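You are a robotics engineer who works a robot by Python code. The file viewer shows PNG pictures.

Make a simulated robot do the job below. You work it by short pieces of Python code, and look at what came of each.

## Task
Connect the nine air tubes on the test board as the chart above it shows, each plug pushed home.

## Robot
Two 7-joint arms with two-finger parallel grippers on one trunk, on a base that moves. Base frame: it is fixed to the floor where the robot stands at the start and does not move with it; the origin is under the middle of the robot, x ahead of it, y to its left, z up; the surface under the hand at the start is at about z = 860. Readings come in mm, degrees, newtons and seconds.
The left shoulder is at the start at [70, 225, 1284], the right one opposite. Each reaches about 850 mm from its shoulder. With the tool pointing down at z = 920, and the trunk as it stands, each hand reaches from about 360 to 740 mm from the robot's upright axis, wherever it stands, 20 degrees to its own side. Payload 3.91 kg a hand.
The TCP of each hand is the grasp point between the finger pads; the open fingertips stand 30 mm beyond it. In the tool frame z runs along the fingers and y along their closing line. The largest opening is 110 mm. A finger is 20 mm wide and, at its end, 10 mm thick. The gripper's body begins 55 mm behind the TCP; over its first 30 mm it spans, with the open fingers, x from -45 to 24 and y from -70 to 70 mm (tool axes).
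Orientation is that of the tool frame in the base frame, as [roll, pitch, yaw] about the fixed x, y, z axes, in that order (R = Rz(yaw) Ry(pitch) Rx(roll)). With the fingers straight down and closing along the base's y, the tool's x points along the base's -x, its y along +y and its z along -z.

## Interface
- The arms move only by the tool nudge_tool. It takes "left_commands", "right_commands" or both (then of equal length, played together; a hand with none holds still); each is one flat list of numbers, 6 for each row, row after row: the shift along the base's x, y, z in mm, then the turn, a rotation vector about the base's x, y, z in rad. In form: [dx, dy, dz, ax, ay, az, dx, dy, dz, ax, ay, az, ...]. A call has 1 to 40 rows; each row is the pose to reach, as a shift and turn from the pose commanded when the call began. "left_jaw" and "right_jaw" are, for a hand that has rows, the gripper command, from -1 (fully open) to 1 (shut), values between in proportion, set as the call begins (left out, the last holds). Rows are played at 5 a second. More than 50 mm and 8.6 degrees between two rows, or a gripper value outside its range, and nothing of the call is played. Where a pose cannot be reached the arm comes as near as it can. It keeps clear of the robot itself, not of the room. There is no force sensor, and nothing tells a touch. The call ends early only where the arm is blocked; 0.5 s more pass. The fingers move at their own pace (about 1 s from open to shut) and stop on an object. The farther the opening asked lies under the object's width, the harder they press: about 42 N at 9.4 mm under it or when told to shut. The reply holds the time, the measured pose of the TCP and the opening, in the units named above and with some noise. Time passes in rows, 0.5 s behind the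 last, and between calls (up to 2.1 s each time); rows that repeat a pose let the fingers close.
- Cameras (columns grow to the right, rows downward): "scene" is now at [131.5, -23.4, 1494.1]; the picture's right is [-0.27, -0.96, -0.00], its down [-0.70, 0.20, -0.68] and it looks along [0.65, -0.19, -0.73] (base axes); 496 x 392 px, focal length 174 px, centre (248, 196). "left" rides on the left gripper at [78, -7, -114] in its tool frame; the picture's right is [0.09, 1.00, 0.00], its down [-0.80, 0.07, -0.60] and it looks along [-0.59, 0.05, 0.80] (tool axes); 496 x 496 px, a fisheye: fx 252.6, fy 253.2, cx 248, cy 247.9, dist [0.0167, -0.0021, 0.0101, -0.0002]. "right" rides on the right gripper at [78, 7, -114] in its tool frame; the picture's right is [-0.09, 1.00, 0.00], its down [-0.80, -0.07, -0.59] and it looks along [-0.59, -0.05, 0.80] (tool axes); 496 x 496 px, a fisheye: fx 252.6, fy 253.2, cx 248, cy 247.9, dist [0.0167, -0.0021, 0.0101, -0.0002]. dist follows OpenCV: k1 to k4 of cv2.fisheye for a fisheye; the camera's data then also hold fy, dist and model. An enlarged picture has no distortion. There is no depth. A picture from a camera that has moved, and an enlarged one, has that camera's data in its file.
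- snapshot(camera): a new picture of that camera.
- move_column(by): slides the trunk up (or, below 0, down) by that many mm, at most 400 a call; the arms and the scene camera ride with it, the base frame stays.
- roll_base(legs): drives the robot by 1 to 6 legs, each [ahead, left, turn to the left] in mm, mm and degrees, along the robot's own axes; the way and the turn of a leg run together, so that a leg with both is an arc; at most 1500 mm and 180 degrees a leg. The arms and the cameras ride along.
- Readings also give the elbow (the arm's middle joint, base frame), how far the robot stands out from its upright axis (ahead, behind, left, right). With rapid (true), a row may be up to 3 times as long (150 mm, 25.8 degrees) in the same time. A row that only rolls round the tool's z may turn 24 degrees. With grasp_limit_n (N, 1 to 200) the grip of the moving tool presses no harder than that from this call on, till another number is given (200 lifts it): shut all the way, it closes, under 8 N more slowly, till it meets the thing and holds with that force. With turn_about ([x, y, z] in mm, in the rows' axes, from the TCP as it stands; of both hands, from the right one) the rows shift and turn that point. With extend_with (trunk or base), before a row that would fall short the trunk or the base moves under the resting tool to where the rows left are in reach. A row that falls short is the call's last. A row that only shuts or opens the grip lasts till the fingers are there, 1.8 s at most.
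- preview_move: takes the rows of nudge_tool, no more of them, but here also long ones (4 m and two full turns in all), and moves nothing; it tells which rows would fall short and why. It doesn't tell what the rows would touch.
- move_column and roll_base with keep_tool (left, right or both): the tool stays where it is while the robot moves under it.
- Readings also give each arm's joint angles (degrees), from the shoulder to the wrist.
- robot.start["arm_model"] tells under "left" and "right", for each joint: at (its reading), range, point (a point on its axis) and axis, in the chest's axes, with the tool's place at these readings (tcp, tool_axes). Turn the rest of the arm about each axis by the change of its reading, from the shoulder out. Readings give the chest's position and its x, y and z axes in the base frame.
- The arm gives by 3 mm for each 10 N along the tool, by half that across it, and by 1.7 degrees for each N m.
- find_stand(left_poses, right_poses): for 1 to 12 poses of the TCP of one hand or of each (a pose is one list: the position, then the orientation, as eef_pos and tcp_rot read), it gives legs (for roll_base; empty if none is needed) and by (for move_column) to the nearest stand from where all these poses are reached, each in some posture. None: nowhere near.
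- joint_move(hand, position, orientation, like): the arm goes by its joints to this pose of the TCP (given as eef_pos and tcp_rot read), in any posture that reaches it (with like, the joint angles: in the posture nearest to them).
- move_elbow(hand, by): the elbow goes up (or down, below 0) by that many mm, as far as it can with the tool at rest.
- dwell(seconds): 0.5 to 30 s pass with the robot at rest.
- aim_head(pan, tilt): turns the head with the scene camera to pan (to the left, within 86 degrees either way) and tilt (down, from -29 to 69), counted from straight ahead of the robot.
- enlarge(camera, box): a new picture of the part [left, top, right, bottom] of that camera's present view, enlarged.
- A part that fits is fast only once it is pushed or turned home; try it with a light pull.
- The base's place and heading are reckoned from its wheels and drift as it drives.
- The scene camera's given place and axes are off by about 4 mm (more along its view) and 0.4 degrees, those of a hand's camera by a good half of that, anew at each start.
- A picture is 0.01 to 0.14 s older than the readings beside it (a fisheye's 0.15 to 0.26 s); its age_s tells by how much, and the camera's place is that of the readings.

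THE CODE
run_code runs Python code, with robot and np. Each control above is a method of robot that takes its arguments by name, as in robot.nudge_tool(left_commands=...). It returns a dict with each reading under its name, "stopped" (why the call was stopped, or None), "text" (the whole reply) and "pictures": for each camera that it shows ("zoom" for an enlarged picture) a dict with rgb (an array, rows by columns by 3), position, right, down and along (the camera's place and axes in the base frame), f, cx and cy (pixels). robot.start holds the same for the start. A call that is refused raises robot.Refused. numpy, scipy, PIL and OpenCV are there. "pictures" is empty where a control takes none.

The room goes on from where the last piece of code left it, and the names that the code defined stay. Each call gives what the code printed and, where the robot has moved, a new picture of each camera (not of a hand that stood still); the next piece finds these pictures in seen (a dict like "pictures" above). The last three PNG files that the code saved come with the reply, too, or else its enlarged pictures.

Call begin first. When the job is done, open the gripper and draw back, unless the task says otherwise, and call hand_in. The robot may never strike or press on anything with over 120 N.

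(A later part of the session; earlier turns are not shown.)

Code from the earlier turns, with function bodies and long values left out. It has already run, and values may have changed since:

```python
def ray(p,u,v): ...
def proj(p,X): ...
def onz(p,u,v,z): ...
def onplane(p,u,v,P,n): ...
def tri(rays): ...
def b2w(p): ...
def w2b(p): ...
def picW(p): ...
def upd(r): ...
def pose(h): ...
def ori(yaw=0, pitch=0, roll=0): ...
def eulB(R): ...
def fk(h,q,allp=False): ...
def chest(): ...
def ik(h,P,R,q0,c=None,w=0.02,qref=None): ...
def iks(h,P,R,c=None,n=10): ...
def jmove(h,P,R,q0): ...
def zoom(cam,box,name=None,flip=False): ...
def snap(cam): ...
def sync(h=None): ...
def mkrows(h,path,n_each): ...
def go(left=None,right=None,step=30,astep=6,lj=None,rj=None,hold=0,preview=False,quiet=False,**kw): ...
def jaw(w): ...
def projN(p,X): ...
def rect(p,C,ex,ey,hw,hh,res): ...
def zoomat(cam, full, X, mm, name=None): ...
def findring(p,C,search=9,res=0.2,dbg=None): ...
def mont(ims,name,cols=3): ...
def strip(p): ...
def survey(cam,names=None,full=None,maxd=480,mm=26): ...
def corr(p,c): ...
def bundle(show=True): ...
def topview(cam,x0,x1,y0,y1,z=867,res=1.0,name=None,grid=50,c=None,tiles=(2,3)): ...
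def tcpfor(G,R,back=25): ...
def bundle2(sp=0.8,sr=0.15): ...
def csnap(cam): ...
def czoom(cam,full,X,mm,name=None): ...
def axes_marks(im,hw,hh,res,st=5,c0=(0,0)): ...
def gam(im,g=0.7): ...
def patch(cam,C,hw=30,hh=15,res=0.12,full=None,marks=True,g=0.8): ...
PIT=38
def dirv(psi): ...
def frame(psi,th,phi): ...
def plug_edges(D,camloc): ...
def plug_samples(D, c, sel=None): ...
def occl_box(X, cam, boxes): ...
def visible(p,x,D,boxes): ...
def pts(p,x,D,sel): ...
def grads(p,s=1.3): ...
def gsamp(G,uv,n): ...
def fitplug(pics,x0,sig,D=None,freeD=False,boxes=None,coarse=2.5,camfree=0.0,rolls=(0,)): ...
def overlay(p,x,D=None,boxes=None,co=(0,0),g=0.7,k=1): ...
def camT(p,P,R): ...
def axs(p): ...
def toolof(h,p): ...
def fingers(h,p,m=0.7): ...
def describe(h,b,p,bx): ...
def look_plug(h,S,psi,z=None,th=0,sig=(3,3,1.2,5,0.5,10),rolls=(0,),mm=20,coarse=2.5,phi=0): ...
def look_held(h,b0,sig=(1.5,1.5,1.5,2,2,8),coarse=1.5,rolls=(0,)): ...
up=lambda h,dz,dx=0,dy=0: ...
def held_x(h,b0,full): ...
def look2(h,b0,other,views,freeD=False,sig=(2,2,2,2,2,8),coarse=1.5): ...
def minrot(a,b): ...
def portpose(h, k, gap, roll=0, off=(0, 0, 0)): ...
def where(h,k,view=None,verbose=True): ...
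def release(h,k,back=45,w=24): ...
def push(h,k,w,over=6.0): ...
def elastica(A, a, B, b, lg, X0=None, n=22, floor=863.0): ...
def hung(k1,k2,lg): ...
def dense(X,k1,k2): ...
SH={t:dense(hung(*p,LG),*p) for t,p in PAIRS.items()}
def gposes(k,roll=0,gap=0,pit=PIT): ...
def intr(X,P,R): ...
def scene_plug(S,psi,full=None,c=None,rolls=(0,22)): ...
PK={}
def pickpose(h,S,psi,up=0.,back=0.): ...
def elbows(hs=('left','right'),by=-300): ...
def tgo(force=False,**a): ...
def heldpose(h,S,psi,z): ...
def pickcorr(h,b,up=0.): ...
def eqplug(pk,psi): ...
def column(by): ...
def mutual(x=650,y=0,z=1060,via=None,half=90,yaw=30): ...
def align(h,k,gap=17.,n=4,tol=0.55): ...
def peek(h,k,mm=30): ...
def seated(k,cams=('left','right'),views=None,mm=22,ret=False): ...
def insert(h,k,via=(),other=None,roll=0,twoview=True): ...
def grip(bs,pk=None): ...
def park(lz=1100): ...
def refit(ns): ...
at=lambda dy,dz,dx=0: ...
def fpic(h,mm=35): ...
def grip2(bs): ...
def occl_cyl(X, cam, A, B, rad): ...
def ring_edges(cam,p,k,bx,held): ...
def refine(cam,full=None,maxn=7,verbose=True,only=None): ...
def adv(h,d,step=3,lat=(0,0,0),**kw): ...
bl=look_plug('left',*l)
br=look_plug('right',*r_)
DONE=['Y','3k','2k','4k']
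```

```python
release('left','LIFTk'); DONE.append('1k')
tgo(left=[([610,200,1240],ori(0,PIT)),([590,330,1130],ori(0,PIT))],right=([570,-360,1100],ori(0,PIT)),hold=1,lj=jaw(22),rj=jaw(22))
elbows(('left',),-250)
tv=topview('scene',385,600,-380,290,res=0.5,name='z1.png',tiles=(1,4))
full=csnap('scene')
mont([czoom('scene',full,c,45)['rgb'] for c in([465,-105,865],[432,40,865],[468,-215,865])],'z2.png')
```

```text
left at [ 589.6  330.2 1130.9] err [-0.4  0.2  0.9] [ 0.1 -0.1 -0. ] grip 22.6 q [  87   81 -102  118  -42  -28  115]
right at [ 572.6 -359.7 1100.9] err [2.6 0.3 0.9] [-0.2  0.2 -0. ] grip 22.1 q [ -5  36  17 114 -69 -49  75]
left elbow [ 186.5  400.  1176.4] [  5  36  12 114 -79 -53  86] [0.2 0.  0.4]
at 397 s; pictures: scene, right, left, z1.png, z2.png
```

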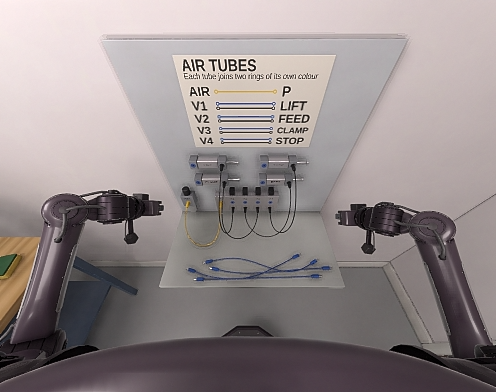

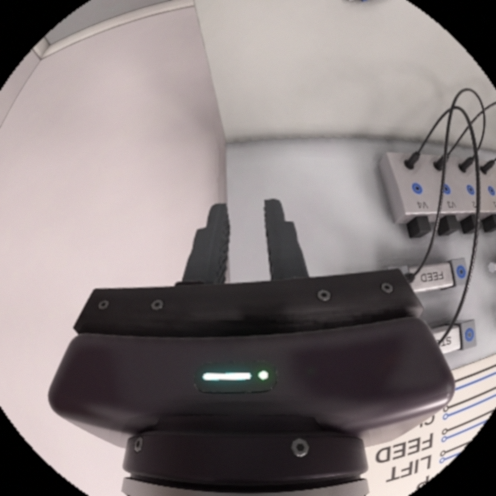

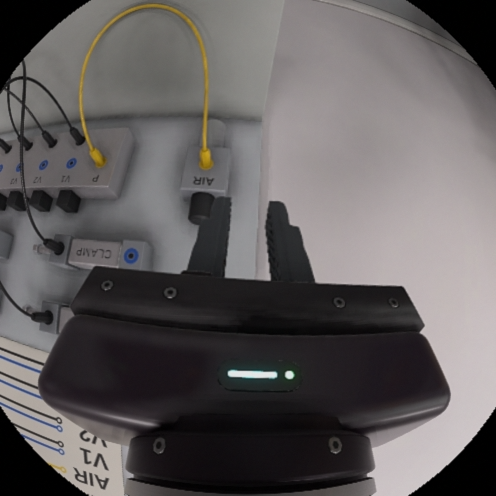

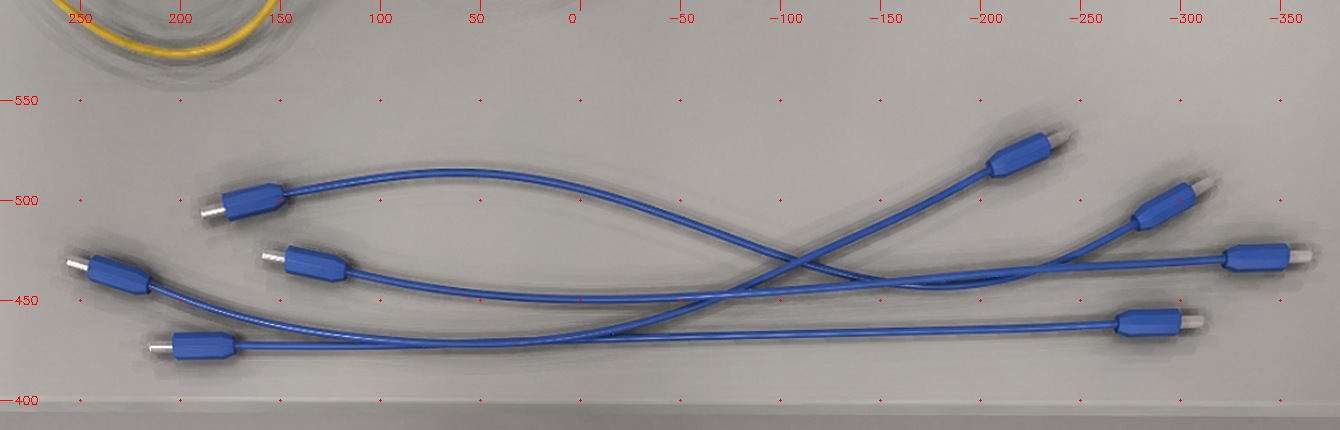

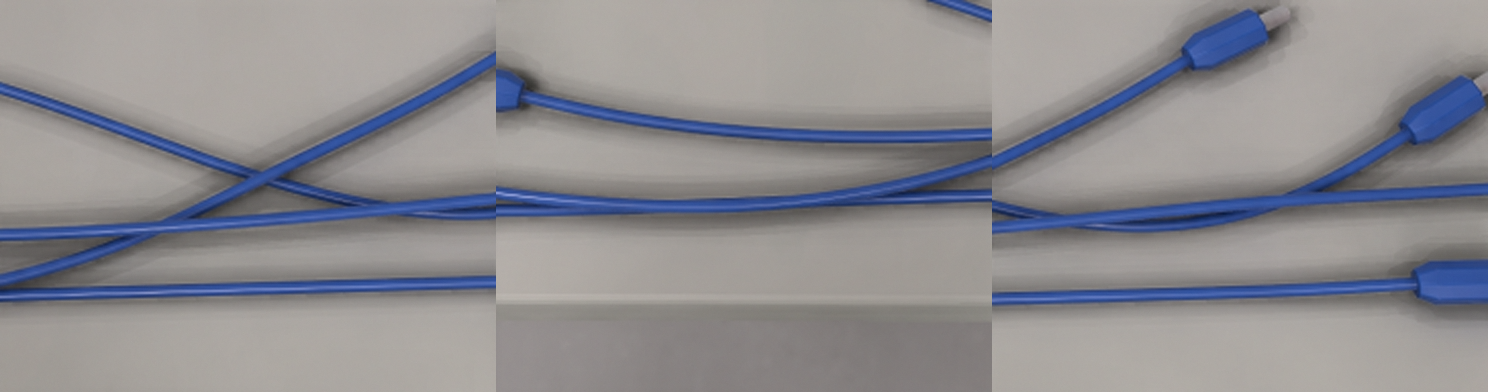

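```python
for k,done in(('V3b',DONE),('V1b',DONE+['3b']),('V1b',DONE+['3b','2b']),('V2b',DONE+['3b','1b']),('V4b',DONE+['3b','1b','2b']),('V4b',DONE+['3b','1b']),('V2b',DONE+['3b','1b','4b']),('FEEDb',DONE+['3b','1b','4b'])):
    print(k,done[5:])
    for ro in(-40,-25,-12,0,12,25,40): print('   ',ro,{t:intr(SH[t],*gposes(k,ro)) for t in done if intr(SH[t],*gposes(k,ro))})
PK['E']=[([472,146],78),([472,-354],-88)]; PK['G']=[([467,245],74),([529,-234],-63)]; PK['F']=[([496,177],103),([505,-306],-59)]; PK['H']=[([427,204],90),([439,-299],-89)]
refit('EGFH')
l,r_=PK['E']
tgo(left=[([540,240,1060],ori(15,PIT)),([490,160,980],ori(50,PIT)),pickpose('left',l[0],72,40,8),pickpose('left',*l,13,4)],
    right=[([530,-350,1050],ori(-20,PIT)),([490,-330,980],ori(-55,PIT)),pickpose('right',*r_,40,8),pickpose('right',*r_,13,4)],hold=2,step=22)
bl=look_plug('left',*l,rolls=(0,22)); br=look_plug('right',*r_,rolls=(0,22)); mont([bl['im'],br['im']],'z1.png')
```

```text
V3b []
    -40 {'3k': {'wrist': 4}, '1k': {'wrist': 28}}
    -25 {}
    -12 {}
    0 {}
    12 {}
    25 {'4k': {'wrist': 7}}
    40 {'2k': {'wrist': 20}, '4k': {'wrist': 41}}
V1b ['3b']
    -40 {'3k': {'body': 20}, '1k': {'cam': 4}, '3b': {'wrist': 18}}
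    -25 {'3k': {'body': 16, 'cam': 4}, '1k': {'wrist': 17, 'cam': 15}, '3b': {'body': 2}}
    -12 {'3k': {'body': 14, 'cam': 4}, '1k': {'wrist': 44, 'cam': 16}}
    0 {'3k': {'body': 16}, '1k': {'wrist': 24, 'cam': 3}}
    12 {'3k': {'body': 21}, '1k': {'wrist': 0}}
    25 {'3k': {'body': 4}}
    40 {}
V1b ['3b', '2b']
    -40 {'3k': {'body': 20}, '1k': {'cam': 4}, '3b': {'wrist': 18}}
    -25 {'3k': {'body': 16, 'cam': 4}, '1k': {'wrist': 17, 'cam': 15}, '3b': {'body': 2}}
    -12 {'3k': {'body': 14, 'cam': 4}, '1k': {'wrist': 44, 'cam': 16}}
    0 {'3k': {'body': 16}, '1k': {'wrist': 24, 'cam': 3}}
    12 {'3k': {'body': 21}, '1k': {'wrist': 0}}
    25 {'3k': {'body': 4}}
    40 {'2b': {'wrist': 9}}
V2b ['3b', '1b']
    -40 {'3k': {'wrist': 16}, '1k': {'wrist': 31}}
    -25 {'3k': {'wrist': 11}, '1k': {'wrist': 37}}
    -12 {'3k': {'body': 5}, '1k': {'wrist': 4}}
    0 {}
    12 {}
    25 {}
    40 {'4k': {'wrist': 3}}
V4b ['3b', '1b', '2b']
    -40 {'2b': {'body': 16, 'cam': 8}}
    -25 {'2b': {'body': 9, 'wrist': 2, 'cam': 15}}
    -12 {'2b': {'body': 9, 'wrist': 2, 'cam': 15}}
    0 {'2k': {'body': 10}, '2b': {'body': 14, 'cam': 0}}
    12 {'2k': {'body': 10}, '4k': {'wrist': 21}, '2b': {'body': 14}}
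    25 {'2k': {'body': 7, 'wrist': 0, 'cam': 1}, '4k': {'wrist': 46, 'cam': 5}}
    40 {'2k': {'body': 7, 'wrist': 0, 'cam': 8}, '4k': {'wrist': 20, 'cam': 19}}
V4b ['3b', '1b']
    -40 {}
    -25 {}
    -12 {}
    0 {'2k': {'body': 10}}
    12 {'2k': {'body': 10}, '4k': {'wrist': 21}}
    25 {'2k': {'body': 7, 'wrist': 0, 'cam': 1}, '4k': {'wrist': 46, 'cam': 5}}
    40 {'2k': {'body': 7, 'wrist': 0, 'cam': 8}, '4k': {'wrist': 20, 'cam': 19}}
V2b ['3b', '1b', '4b']
    -40 {'3k': {'wrist': 16}, '1k': {'wrist': 31}}
    -25 {'3k': {'wrist': 11}, '1k': {'wrist': 37}}
    -12 {'3k': {'body': 5}, '1k': {'wrist': 4}}
    0 {}
    12 {'4b': {'wrist': 18}}
    25 {'4b': {'wrist': 47}}
    40 {'4k': {'wrist': 3}, '4b': {'wrist': 17}}
FEEDb ['3b', '1b', '4b']
    -40 {'4b': {'body': 7}}
    -25 {'4b': {'body': 15}}
    -12 {'4b': {'body': 19}}
    0 {'4b': {'body': 20}}
    12 {'4b': {'body': 18}}
    25 {'4k': {'body': 7}, '4b': {'body': 14}}
    40 {'4k': {'body': 8, 'wrist': 2}, '4b': {'body': 5}}
E [470.8 146.3 867.1  78.   -0.1  -2.1] 0.31
E [ 471.6 -351.7  867.1  -87.9   -0.3    2.9] 0.33
G [466.4 243.6 867.2  73.   -0.4  -4.2] 0.32
G [ 527.8 -231.9  867.2  -65.8   -0.1    4.8] 0.31
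F [496.3 177.3 867.2 103.4   0.1   4.2] 0.32
F [ 503.1 -303.6  867.2  -61.    -0.1    3.3] 0.32
H [427.  202.4 867.1  90.9  -0.1  -4.7] 0.30
H [ 439.  -297.8  867.2  -88.4   -0.2    2.9] 0.33
left at [464.5 113.6 905.9] err [1.4 0.7 0.3] [ 0.3  0.1 -0.4] grip 22.6 q [  21   18  -69   85    6 -107  132]
right at [ 475.  -318.5  903.6] err [3.4 0.3 0.6] [ 0.1  0.4 -0.3] grip 22.1 q [  8  36 -48  92  20 -97 111]
left plug [473.0, 147.5, 867.3, 78.4, -0.1, -1.6] score 0.27 from corner (fwd,left,up) [23.  -0.8 -9.5] yaw,pitch in hand [ 0.7 -0.3] sd [0.1, 0.54, 0.26, 0.14, 0.22, 0.68]
right plug [471.8, -350.2, 867.8, -88.5, -0.0, -3.3] score 0.25 from corner (fwd,left,up) [20.8 -3.3 -5.7] yaw,pitch in hand [-0.3 -0.1] sd [0.06, 0.56, 0.25, 0.14, 0.21, 0.69]
at 402 s; pictures: scene, right, left, z3.png, z1.png
```

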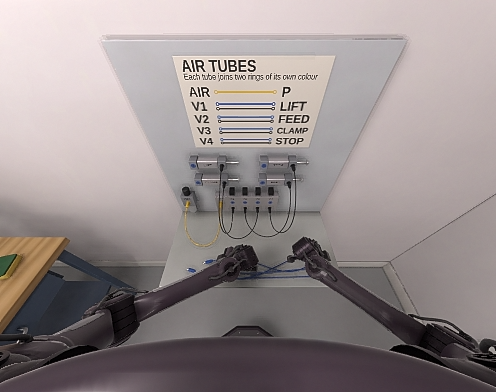

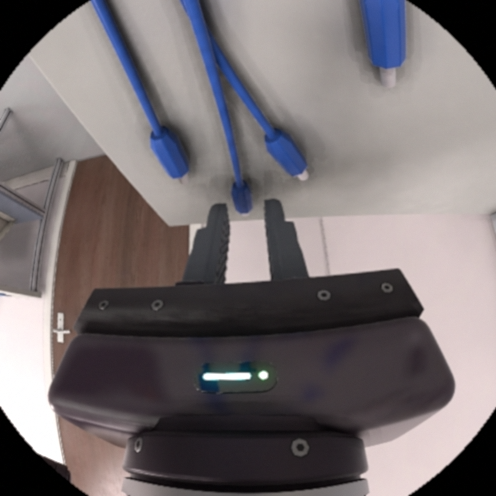

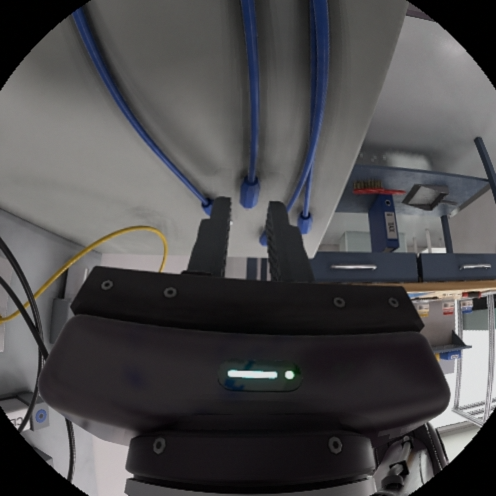

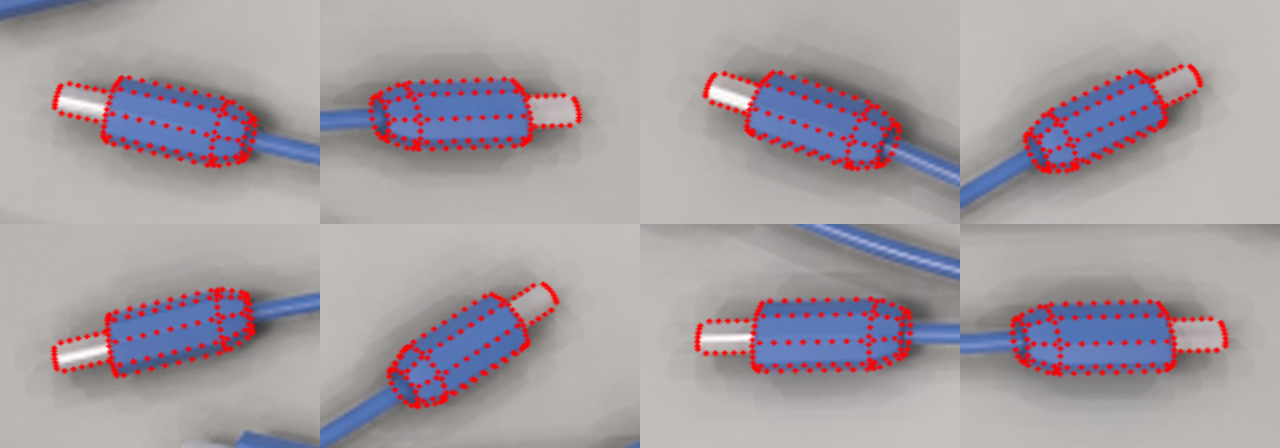

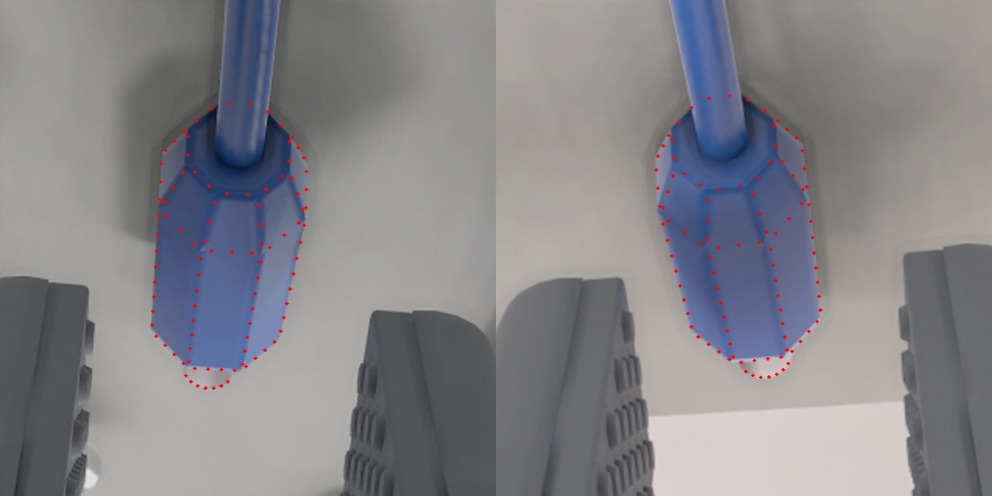

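```python
grip({'left':bl,'right':br})
tgo(left=[up('left',10,0,-2),up('left',42,4,-4)],right=[up('right',10,0,2),up('right',60,4,6)],step=12)
mutual(510,20,1090,via=([([490,130,1010],ori(42,PIT)),([495,130,1080],ori(0,PIT))],[([490,-280,1010],ori(-45,PIT)),([500,-130,1080],ori(0,PIT))]))
```

```text
left plug [472.7, 146.9, 866.5, 78.6, -0.3, -0.4] score 0.30 from corner (fwd,left,up) [19.5 -0.7  2.9] yaw,pitch in hand [ 1.  -0.6] sd [0.1, 0.52, 0.21, 0.14, 0.2, 0.67]
right plug [470.9, -352.7, 866.7, -88.4, 0.2, -2.1] score 0.27 from corner (fwd,left,up) [20.6 -2.1  5.1] yaw,pitch in hand [-0.3  0.2] sd [0.06, 0.58, 0.22, 0.15, 0.21, 0.71]
grips [11.2, 11.2]
left plug [471.7, 145.8, 866.9, 78.3, 0.0, -2.0] score 0.26 from corner (fwd,left,up) [19.2 -0.6  4.3] yaw,pitch in hand [ 0.2 -0.3] sd [0.13, 0.71, 0.29, 0.2, 0.24, 0.7]
right plug [469.5, -349.7, 866.9, -88.7, -0.2, -0.3] score 0.25 from corner (fwd,left,up) [16.8 -1.2  7. ] yaw,pitch in hand [-0.5 -0. ] sd [0.1, 0.74, 0.28, 0.24, 0.3, 0.8]
left at [468.7 111.5 934.9] err [ 0.  -0.4  1.5] [0.3 0.2 0.1] grip 11.2 q [  22   19  -68   89    6 -111  130]
right at [ 475.4 -316.2  951. ] err [2.4 1.4 1.4] [-0.1  0.4 -0.1] grip 11.2 q [   8   40  -46  100   21 -104  109]
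left at [ 511.   110.7 1090.4] err [1.  0.7 0.4] [-0.4 -0.1  0.2] grip 11.2 q [ -1  25 -10 126 -69 -58  68]
right at [ 512.3  -69.6 1090.5] err [2.3 0.4 0.5] [-0.2  0.  -0.2] grip 11.2 q [ -8   6 -10 125 -54 -72  40]
left rings P:45/0.03 V1b:27/0.04 AIR:55/0.03 V1k:14/0.02 corr [1.46, -0.14, -0.24, 0.0, 0.14, -0.0]
right rings V4b:86/0.04 V3b:96/0.04 V4k:52/0.04 V3k:60/0.03 V2k:25/0.08 P:25/0.06 corr [0.26, 0.86, -0.18, -0.11, 0.01, -0.01]
left plug [537.2, 96.4, 1065.5, -29.1, -0.0, -0.7] score 0.38 from corner (fwd,left,up) [19.5 -0.4  4. ] yaw,pitch in hand [ 0.7 -0.2] sd [0.08, 0.11, 0.08, 0.17, 0.11, 0.6]
left plug [537.2, 96.4, 1065.5, -29.1, -0.1, -0.6] score 0.38 from corner (fwd,left,up) [19.5 -0.4  4. ] yaw,pitch in hand [ 0.7 -0.3] sd [0.08, 0.11, 0.08, 0.17, 0.11, 0.6]
right plug [536.9, -54.7, 1068.0, 28.6, 0.8, -0.8] score 0.33 from corner (fwd,left,up) [17.7 -1.5  7.1] yaw,pitch in hand [-1.1  0.7] sd [0.09, 0.11, 0.08, 0.18, 0.11, 0.67]
right plug [536.9, -54.6, 1068.0, 28.8, 0.8, -1.2] score 0.33 from corner (fwd,left,up) [17.7 -1.5  7.2] yaw,pitch in hand [-1.   0.7] sd [0.09, 0.11, 0.08, 0.19, 0.11, 0.68]
at 414 s; pictures: scene, right, left, z1.png, z2.png
```

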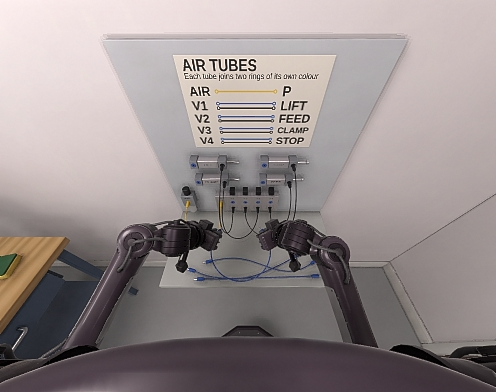

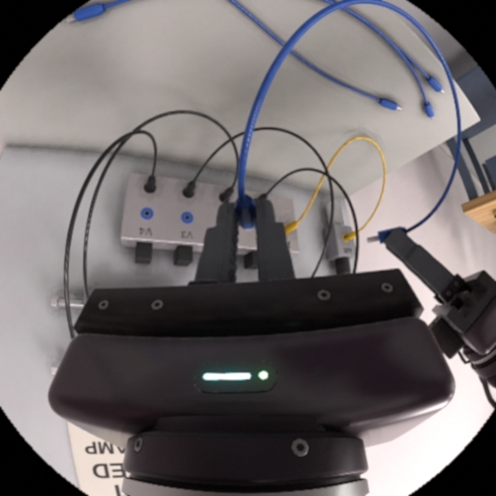

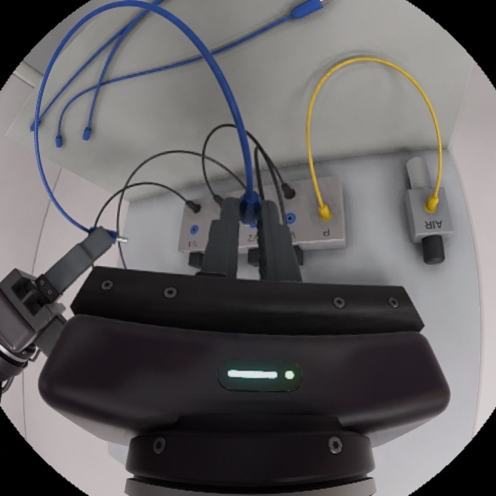

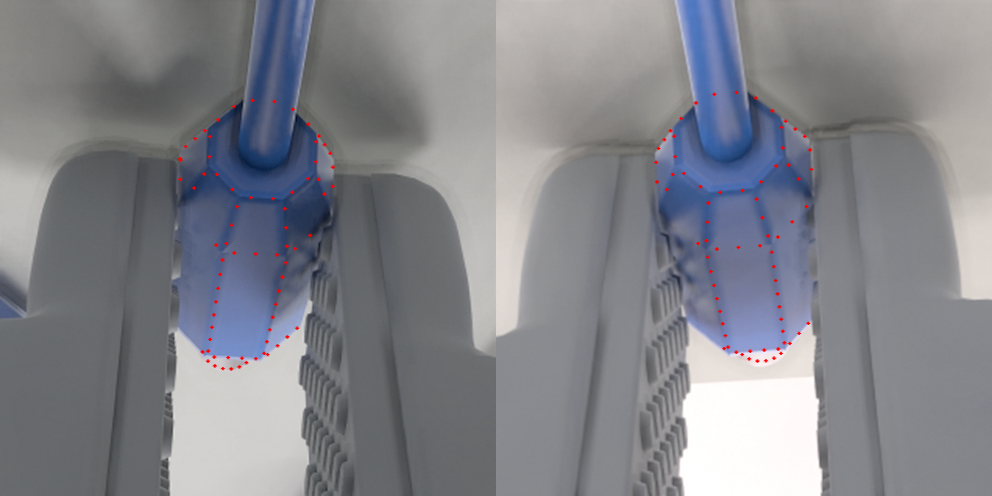

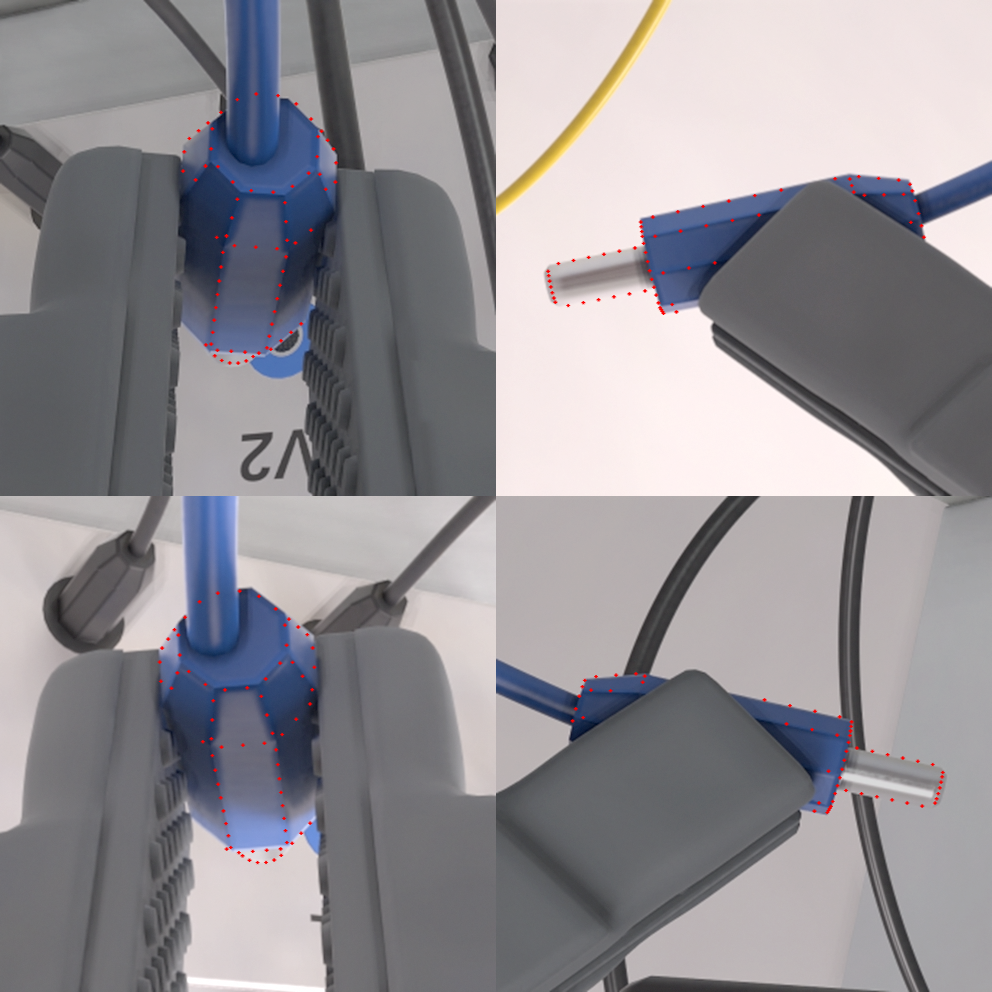

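```python
ok=insert('right','V3b',via=[([550,-55,1060],ori(0,PIT)),portpose('right','V3b',90,off=(0,0,20))],other=[([520,150,1080],ori(-30,PIT)),([530,170,1070],ori(-35,PIT))])
```

```text
left at [ 530.7  170.1 1071.2] err [0.7 0.1 1.2] [-0.1  0.2  0.2] grip 11.2 q [ -3  31  -2 120 -69 -44  59]
right at [ 689.9  -50.6 1006.8] err [ 2.3  2.  -1.6] [-0.4 -0.1 -0.2] grip 11.2 q [ 29  15 -47  81  -9 -65  56]
right plug [718.2, -53.5, 983.9, -0.0, 0.3, -1.2] score 0.35 from corner (fwd,left,up) [17.5 -1.3  7.2] yaw,pitch in hand [-0.6  1. ] sd [0.4, 0.07, 0.17, 0.17, 0.18, 0.78]
  tip change in grip [-0.24, 0.32, 0.16]
  right->V3b gap 16.99 tip off (y,z) 1.61 -0.85  angle(y,z) 0.11 0.20 rings 7
  right->V3b gap 17.10 tip off (y,z) 0.38 0.18  angle(y,z) 0.12 0.23 rings 7
  right->V3b gap 9.54 tip off (y,z) -0.35 0.14  angle(y,z) -0.00 0.22 rings 7
  right->V3b gap -0.00 tip off (y,z) -0.34 0.09  angle(y,z) -0.49 0.21 rings 7
  right->V3b gap 0.02 tip off (y,z) -0.38 0.18  angle(y,z) 0.33 0.27 rings 7
  lag pushing -4.5, pulling 4.6; gap -0.00 -> 0.02
V3b HOME
at 424 s; pictures: scene, right, left, z1.png
```

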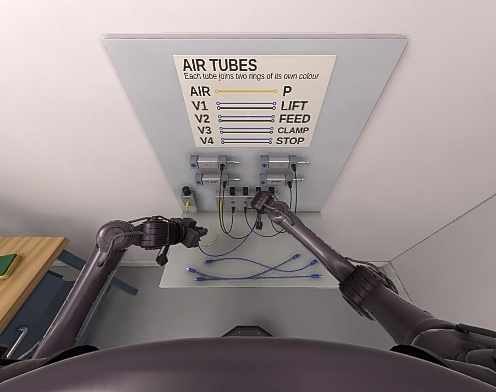

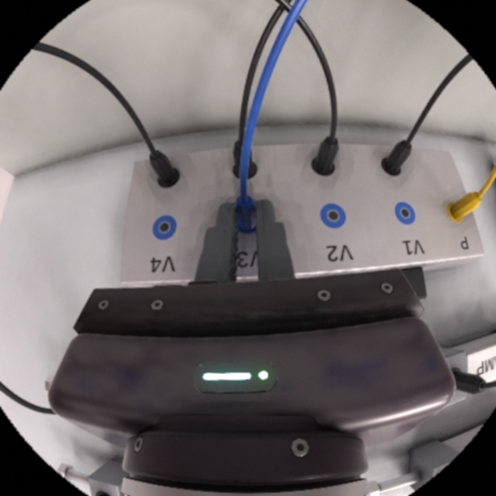

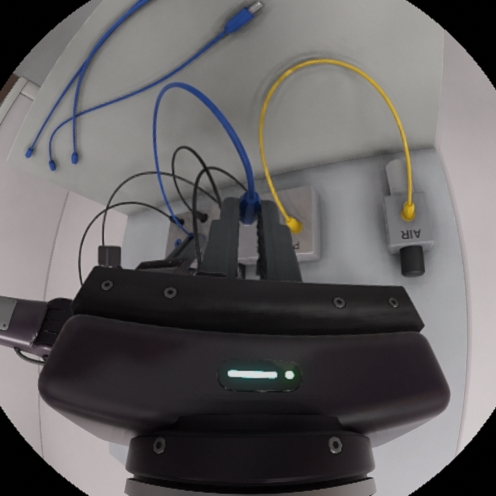

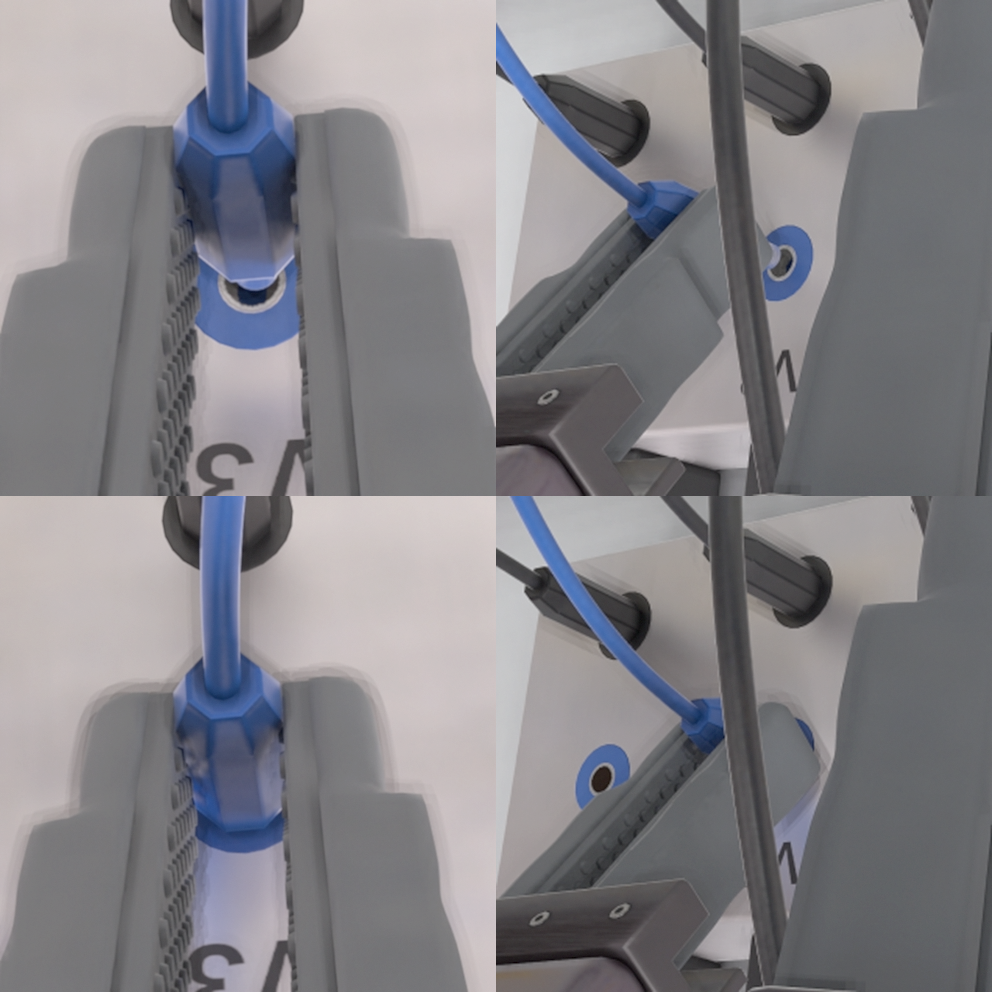

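```python
release('right','V3b')
tgo(right=[([600,-55,1085],ori(0,PIT)),([515,-60,1090],ori(0,PIT)),([520,-200,1080],ori(0,PIT))],quiet=True,step=20)
ok=insert('left','CLAMPb',via=[([560,195,1110],ori(-10,PIT)),([610,200,1135],ori(0,PIT))])
```

```text
left at [ 686.5  202.4 1141.5] err [ 0.1 -0.   0.2] [-0.  -0.1  0.1] grip 11.2 q [ 34  31 -23  97 -70 -61  95]
left plug [717.7, 201.8, 1118.2, -0.7, 0.5, -0.6] score 0.39 from corner (fwd,left,up) [19.4 -0.7  4.5] yaw,pitch in hand [0.2 0.1] sd [0.4, 0.07, 0.16, 0.16, 0.17, 0.69]
  tip change in grip [-0.13, -0.35, 0.53]
  left->CLAMPb gap 18.29 tip off (y,z) 0.64 1.14  angle(y,z) 0.11 0.00 rings 7
  left->CLAMPb gap 18.12 tip off (y,z) 0.06 -0.06  angle(y,z) 0.07 -0.04 rings 7
  left->CLAMPb gap 9.21 tip off (y,z) 0.37 -0.25  angle(y,z) -0.08 -0.10 rings 7
  left->CLAMPb gap -0.01 tip off (y,z) 0.31 -0.43  angle(y,z) -0.58 0.06 rings 6
  left->CLAMPb gap 0.11 tip off (y,z) 0.33 -0.31  angle(y,z) 0.24 -0.24 rings 6
  lag pushing -4.5, pulling 3.3; gap -0.01 -> 0.11
CLAMPb HOME
at 440 s; pictures: scene, right, left, z1.png
```

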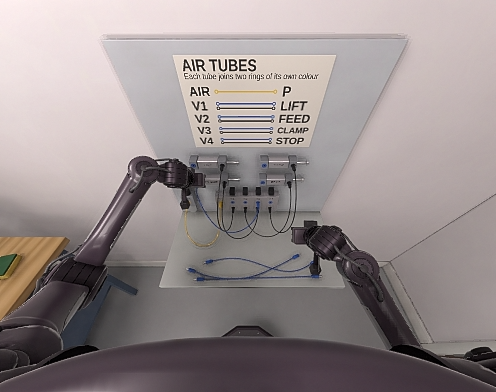

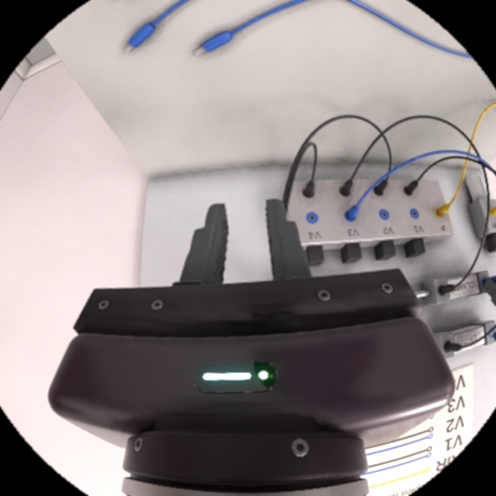

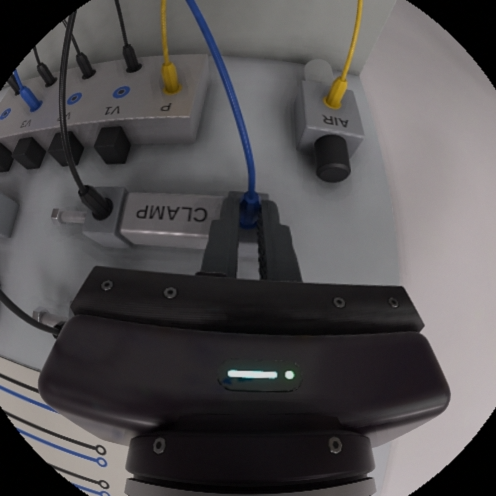

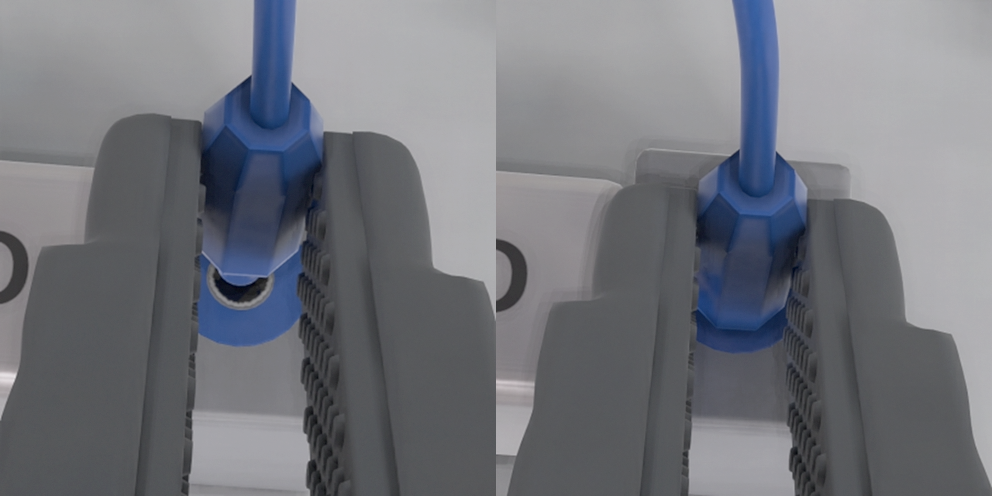

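```python
release('left','CLAMPb'); DONE.append('3b')
tgo(left=[([610,220,1175],ori(0,PIT)),([570,300,1120],ori(0,PIT))],right=[([560,-340,1100],ori(0,PIT))],lj=jaw(22),rj=jaw(22),quiet=True)
refit('GFH')
l,r_=PK['G']
tgo(left=[([530,260,1050],ori(20,PIT)),([480,230,980],ori(50,PIT)),pickpose('left',*l,40,8),pickpose('left',*l,13,4)],
    right=[([510,-290,1050],ori(-20,PIT)),([490,-230,980],ori(-50,PIT)),pickpose('right',*r_,40,8),pickpose('right',*r_,13,4)],hold=2,step=22)
bl=look_plug('left',*l,rolls=(0,22)); br=look_plug('right',*r_,rolls=(0,22)); mont([bl['im'],br['im']],'z1.png')
```

```text
G [466.5 243.7 867.2  72.9  -0.3  -4.2] 0.33
G [ 527.7 -231.9  867.2  -66.2   -0.1    5.5] 0.32
F [496.3 177.3 867.2 103.2   0.1   5.4] 0.31
F [ 503.2 -304.1  867.2  -61.5   -0.1    4.9] 0.32
H [427.  202.5 867.1  91.3  -0.1  -5. ] 0.30
H [ 439.1 -297.9  867.1  -88.4   -0.2    1.8] 0.33
left at [456.8 210.7 906.1] err [ 0.8 -0.5  0.5] [0.1 0.3 0.1] grip 22.4 q [  10   30  -50   95  -34 -100  154]
right at [ 517.5 -200.6  903.5] err [2.  0.8 0.5] [-0.2  0.4  0.1] grip 22.3 q [ 23  28 -71  86  30 -94  98]
left plug [467.6, 242.5, 867.1, 73.1, -0.3, -1.7] score 0.28 from corner (fwd,left,up) [22.7 -1.5 -9.6] yaw,pitch in hand [ 0.3 -0.3] sd [0.14, 0.53, 0.26, 0.14, 0.22, 0.69]
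right plug [528.7, -232.6, 866.4, -66.3, 0.3, -1.9] score 0.26 from corner (fwd,left,up) [21.4 -2.4 -6.9] yaw,pitch in hand [-0.3  0.3] sd [0.2, 0.53, 0.26, 0.14, 0.22, 0.74]
at 450 s; pictures: scene, right, left, z3.png, z1.png
```

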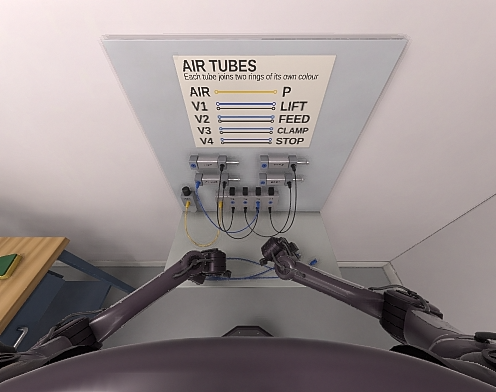

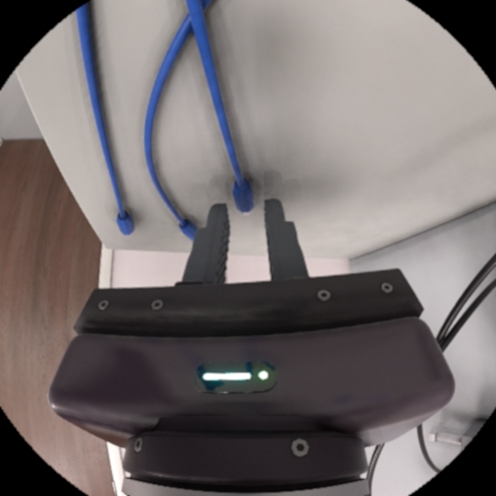

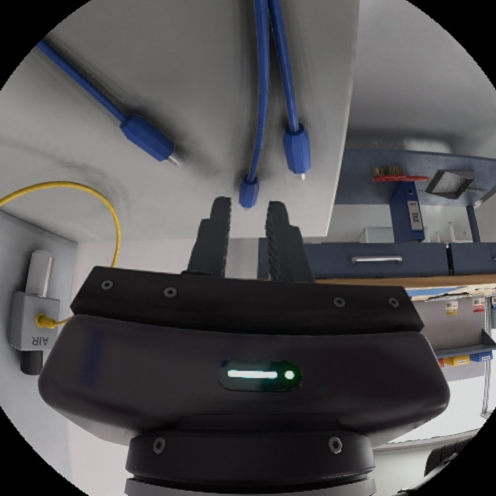

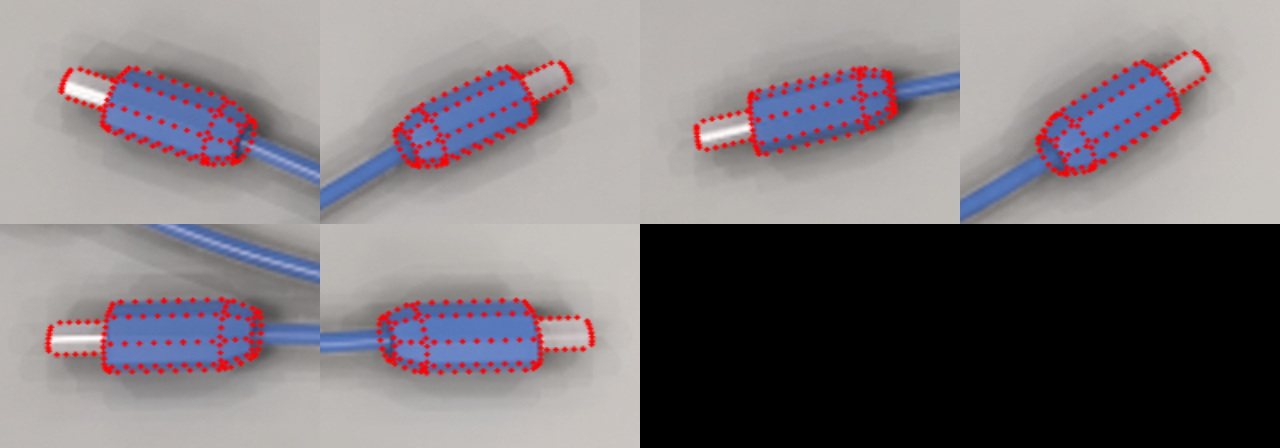

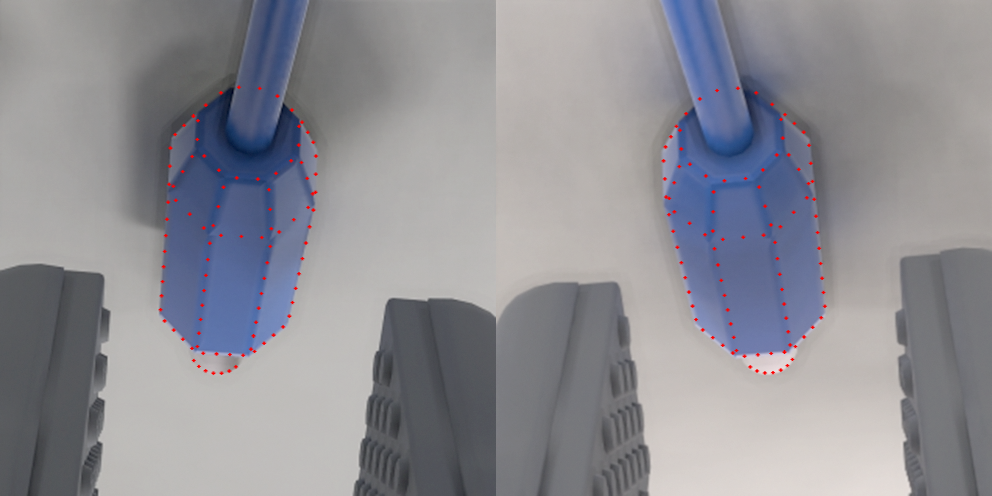

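```python
grip({'left':bl,'right':br})
tgo(left=[up('left',10,0,0),up('left',65,10,2)],right=[up('right',10,0,0),up('right',70,-20,-4)],step=12)
mutual(510,40,1090,via=([([490,200,1030],ori(42,PIT)),([495,150,1085],ori(0,PIT))],[([495,-190,1030],ori(-40,PIT)),([500,-90,1085],ori(0,PIT))]))
```

```text
left plug [468.6, 243.3, 867.3, 73.3, -0.2, -0.9] score 0.31 from corner (fwd,left,up) [19.5 -0.   3.5] yaw,pitch in hand [ 0.4 -0.4] sd [0.14, 0.54, 0.22, 0.14, 0.21, 0.68]
right plug [528.0, -233.2, 865.9, -66.3, 0.1, -2.1] score 0.25 from corner (fwd,left,up) [18.8 -3.2  5.8] yaw,pitch in hand [-0.2  0.2] sd [0.21, 0.55, 0.22, 0.15, 0.22, 0.74]
grips [11.7, 11.4]
left plug [467.3, 242.9, 867.0, 73.0, -0.2, 0.1] score 0.29 from corner (fwd,left,up) [19.3 -0.7  4.2] yaw,pitch in hand [ 0.2 -0.3] sd [0.18, 0.67, 0.28, 0.18, 0.23, 0.7]
right plug [527.6, -232.7, 867.5, -66.6, -0.2, -2.7] score 0.26 from corner (fwd,left,up) [17.7 -1.2  6.8] yaw,pitch in hand [-0.2 -0.5] sd [0.28, 0.69, 0.28, 0.22, 0.27, 0.79]
left at [468.3 215.2 957.5] err [ 0.8 -0.6  0.6] [0.3 0.3 0. ] grip 11.7 q [   7   29  -41  103  -33 -107  145]
right at [ 496.2 -209.3  959.9] err [2.1 0.5 0.8] [-0.2  0.1 -0.2] grip 11.4 q [  26   36  -74  101   31 -103   99]
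left at [ 510.3  131.6 1090.1] err [0.3 1.6 0.1] [-0.3  0.1  0.3] grip 11.7 q [ 15  55 -34 128 -53 -43  86]
right at [ 511.8  -47.6 1088.9] err [ 1.8  2.4 -1.1] [-0.6  0.  -0.4] grip 11.4 q [-12   3 -18 126 -21 -75  11]
left rings P:57/0.02 AIR:62/0.03 V1k:39/0.04 corr [0.13, 0.18, 0.5, -0.03, 0.02, 0.02]
right rings V4b:96/0.04 V3b:62/0.06 V2b:54/0.04 V4k:62/0.04 V3k:62/0.05 V2k:62/0.04 corr [0.0, -0.43, -0.26, 0.02, -0.02, 0.08]
left plug [538.1, 115.1, 1064.9, -29.6, 0.1, 1.2] score 0.38 from corner (fwd,left,up) [20.4 -0.6  3.6] yaw,pitch in hand [ 0.4 -0.1] sd [0.09, 0.11, 0.08, 0.18, 0.11, 0.64]
left plug [538.1, 115.1, 1064.9, -29.5, 0.1, 1.1] score 0.38 from corner (fwd,left,up) [20.4 -0.6  3.6] yaw,pitch in hand [ 0.5 -0. ] sd [0.09, 0.11, 0.08, 0.18, 0.11, 0.63]
right plug [537.8, -34.3, 1066.6, 29.4, -0.5, -1.1] score 0.35 from corner (fwd,left,up) [17.9 -1.2  6.9] yaw,pitch in hand [-0.4 -0.2] sd [0.09, 0.11, 0.08, 0.18, 0.11, 0.7]
right plug [537.8, -34.3, 1066.6, 29.4, -0.4, -1.2] score 0.35 from corner (fwd,left,up) [17.9 -1.2  6.9] yaw,pitch in hand [-0.4 -0.2] sd [0.09, 0.11, 0.08, 0.18, 0.11, 0.71]
at 460 s; pictures: scene, right, left, z1.png, z2.png
```

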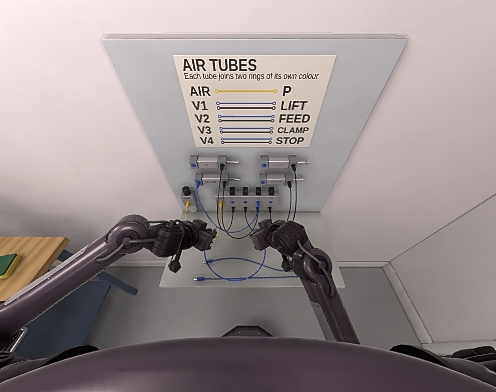

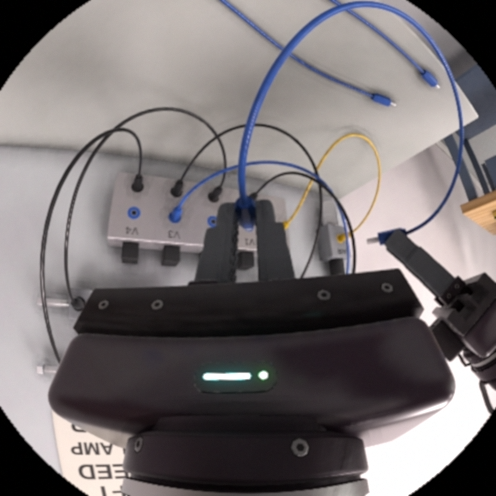

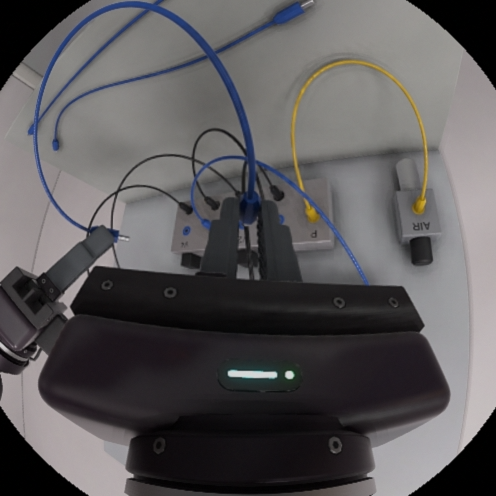

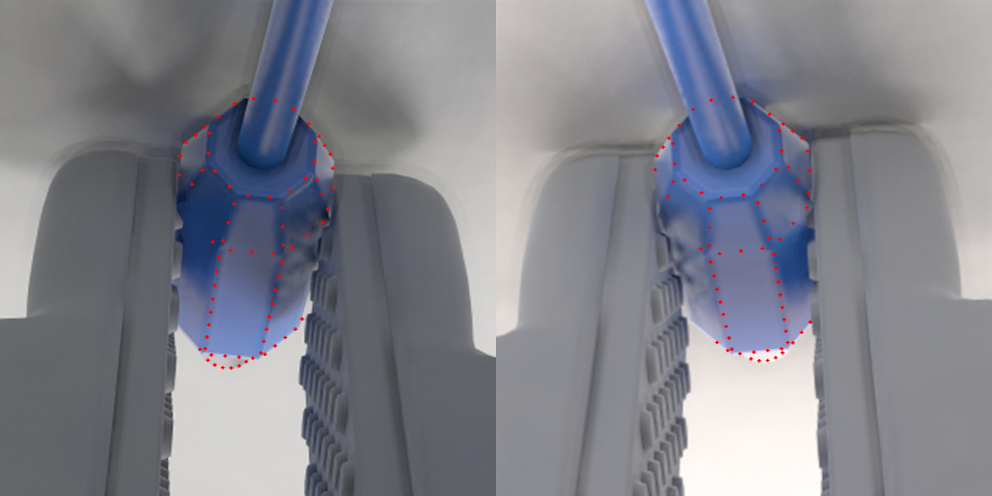

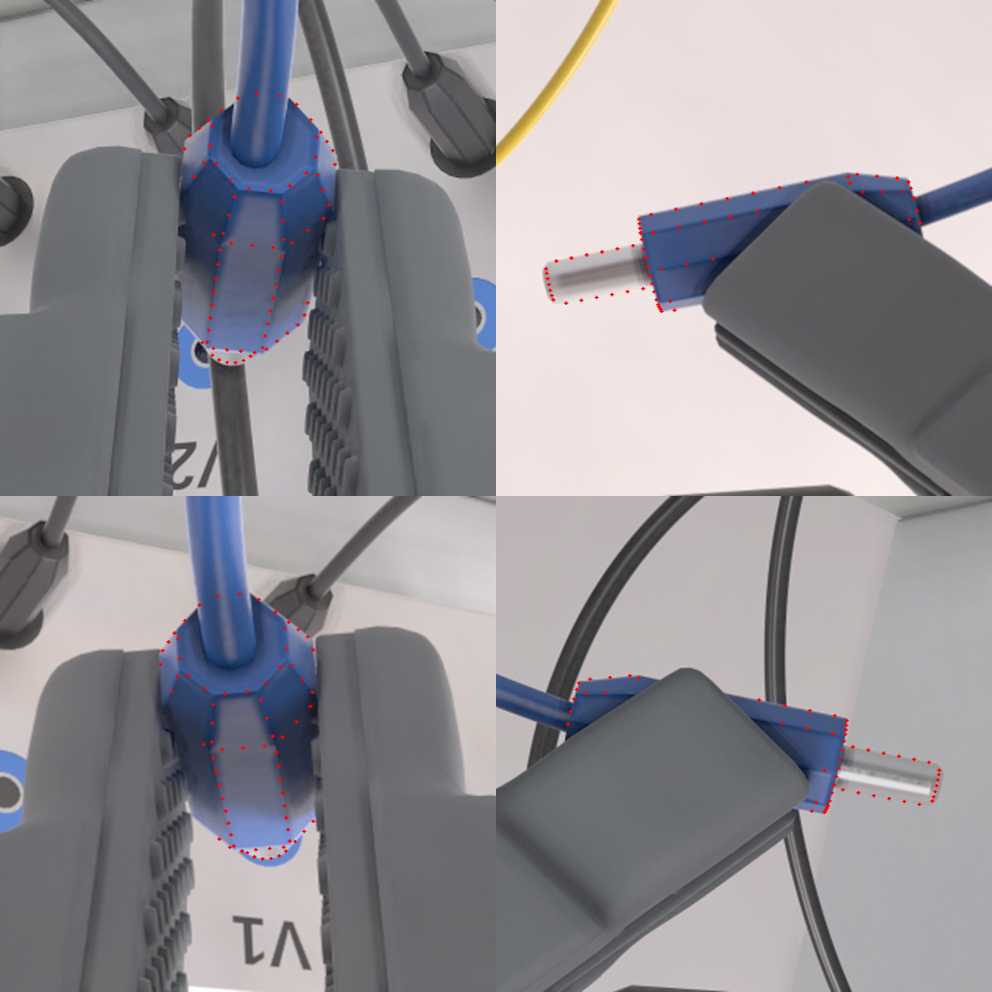

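```python
ok=insert('right','V1b',roll=33,via=[([535,-20,1075],ori(5,PIT,20)),portpose('right','V1b',130,33,off=(0,-42,45)),portpose('right','V1b',68,33,off=(0,-15,20))],other=[([520,190,1085],ori(-30,PIT)),([540,240,1080],ori(-30,PIT))])
```

```text
left at [ 540.2  241.4 1081.1] err [0.2 1.4 1.1] [-0.4  0.1  0.2] grip 11.7 q [  7  73 -27 122 -41 -22  78]
right at [ 689.8   54.6 1005.1] err [ 2.2 -0.4  0.1] [-0.4  0.1  0. ] grip 11.4 q [ 16  -7 -23  74 -11 -43  47]
right plug [719.4, 68.2, 985.1, -0.2, 0.1, 31.8] score 0.35 from corner (fwd,left,up) [17.7 -1.2  7.1] yaw,pitch in hand [-0.2 -0.1] sd [0.41, 0.09, 0.15, 0.16, 0.18, 0.78]
  tip change in grip [-0.21, 0.06, 0.17]
  right->V1b gap 17.10 tip off (y,z) 2.19 0.01  angle(y,z) -0.05 0.01 rings 7
  right->V1b gap 16.84 tip off (y,z) -0.15 -0.02  angle(y,z) -0.07 0.03 rings 7
  right->V1b gap 9.83 tip off (y,z) -0.11 0.14  angle(y,z) -0.15 -0.14 rings 7
  right->V1b gap 0.01 tip off (y,z) -0.01 0.04  angle(y,z) -0.53 -0.33 rings 6
  right->V1b gap 0.08 tip off (y,z) -0.09 0.09  angle(y,z) 0.18 0.20 rings 7
  lag pushing -3.3, pulling 6.0; gap 0.01 -> 0.08
V1b HOME
at 471 s; pictures: scene, right, left, z1.png
```

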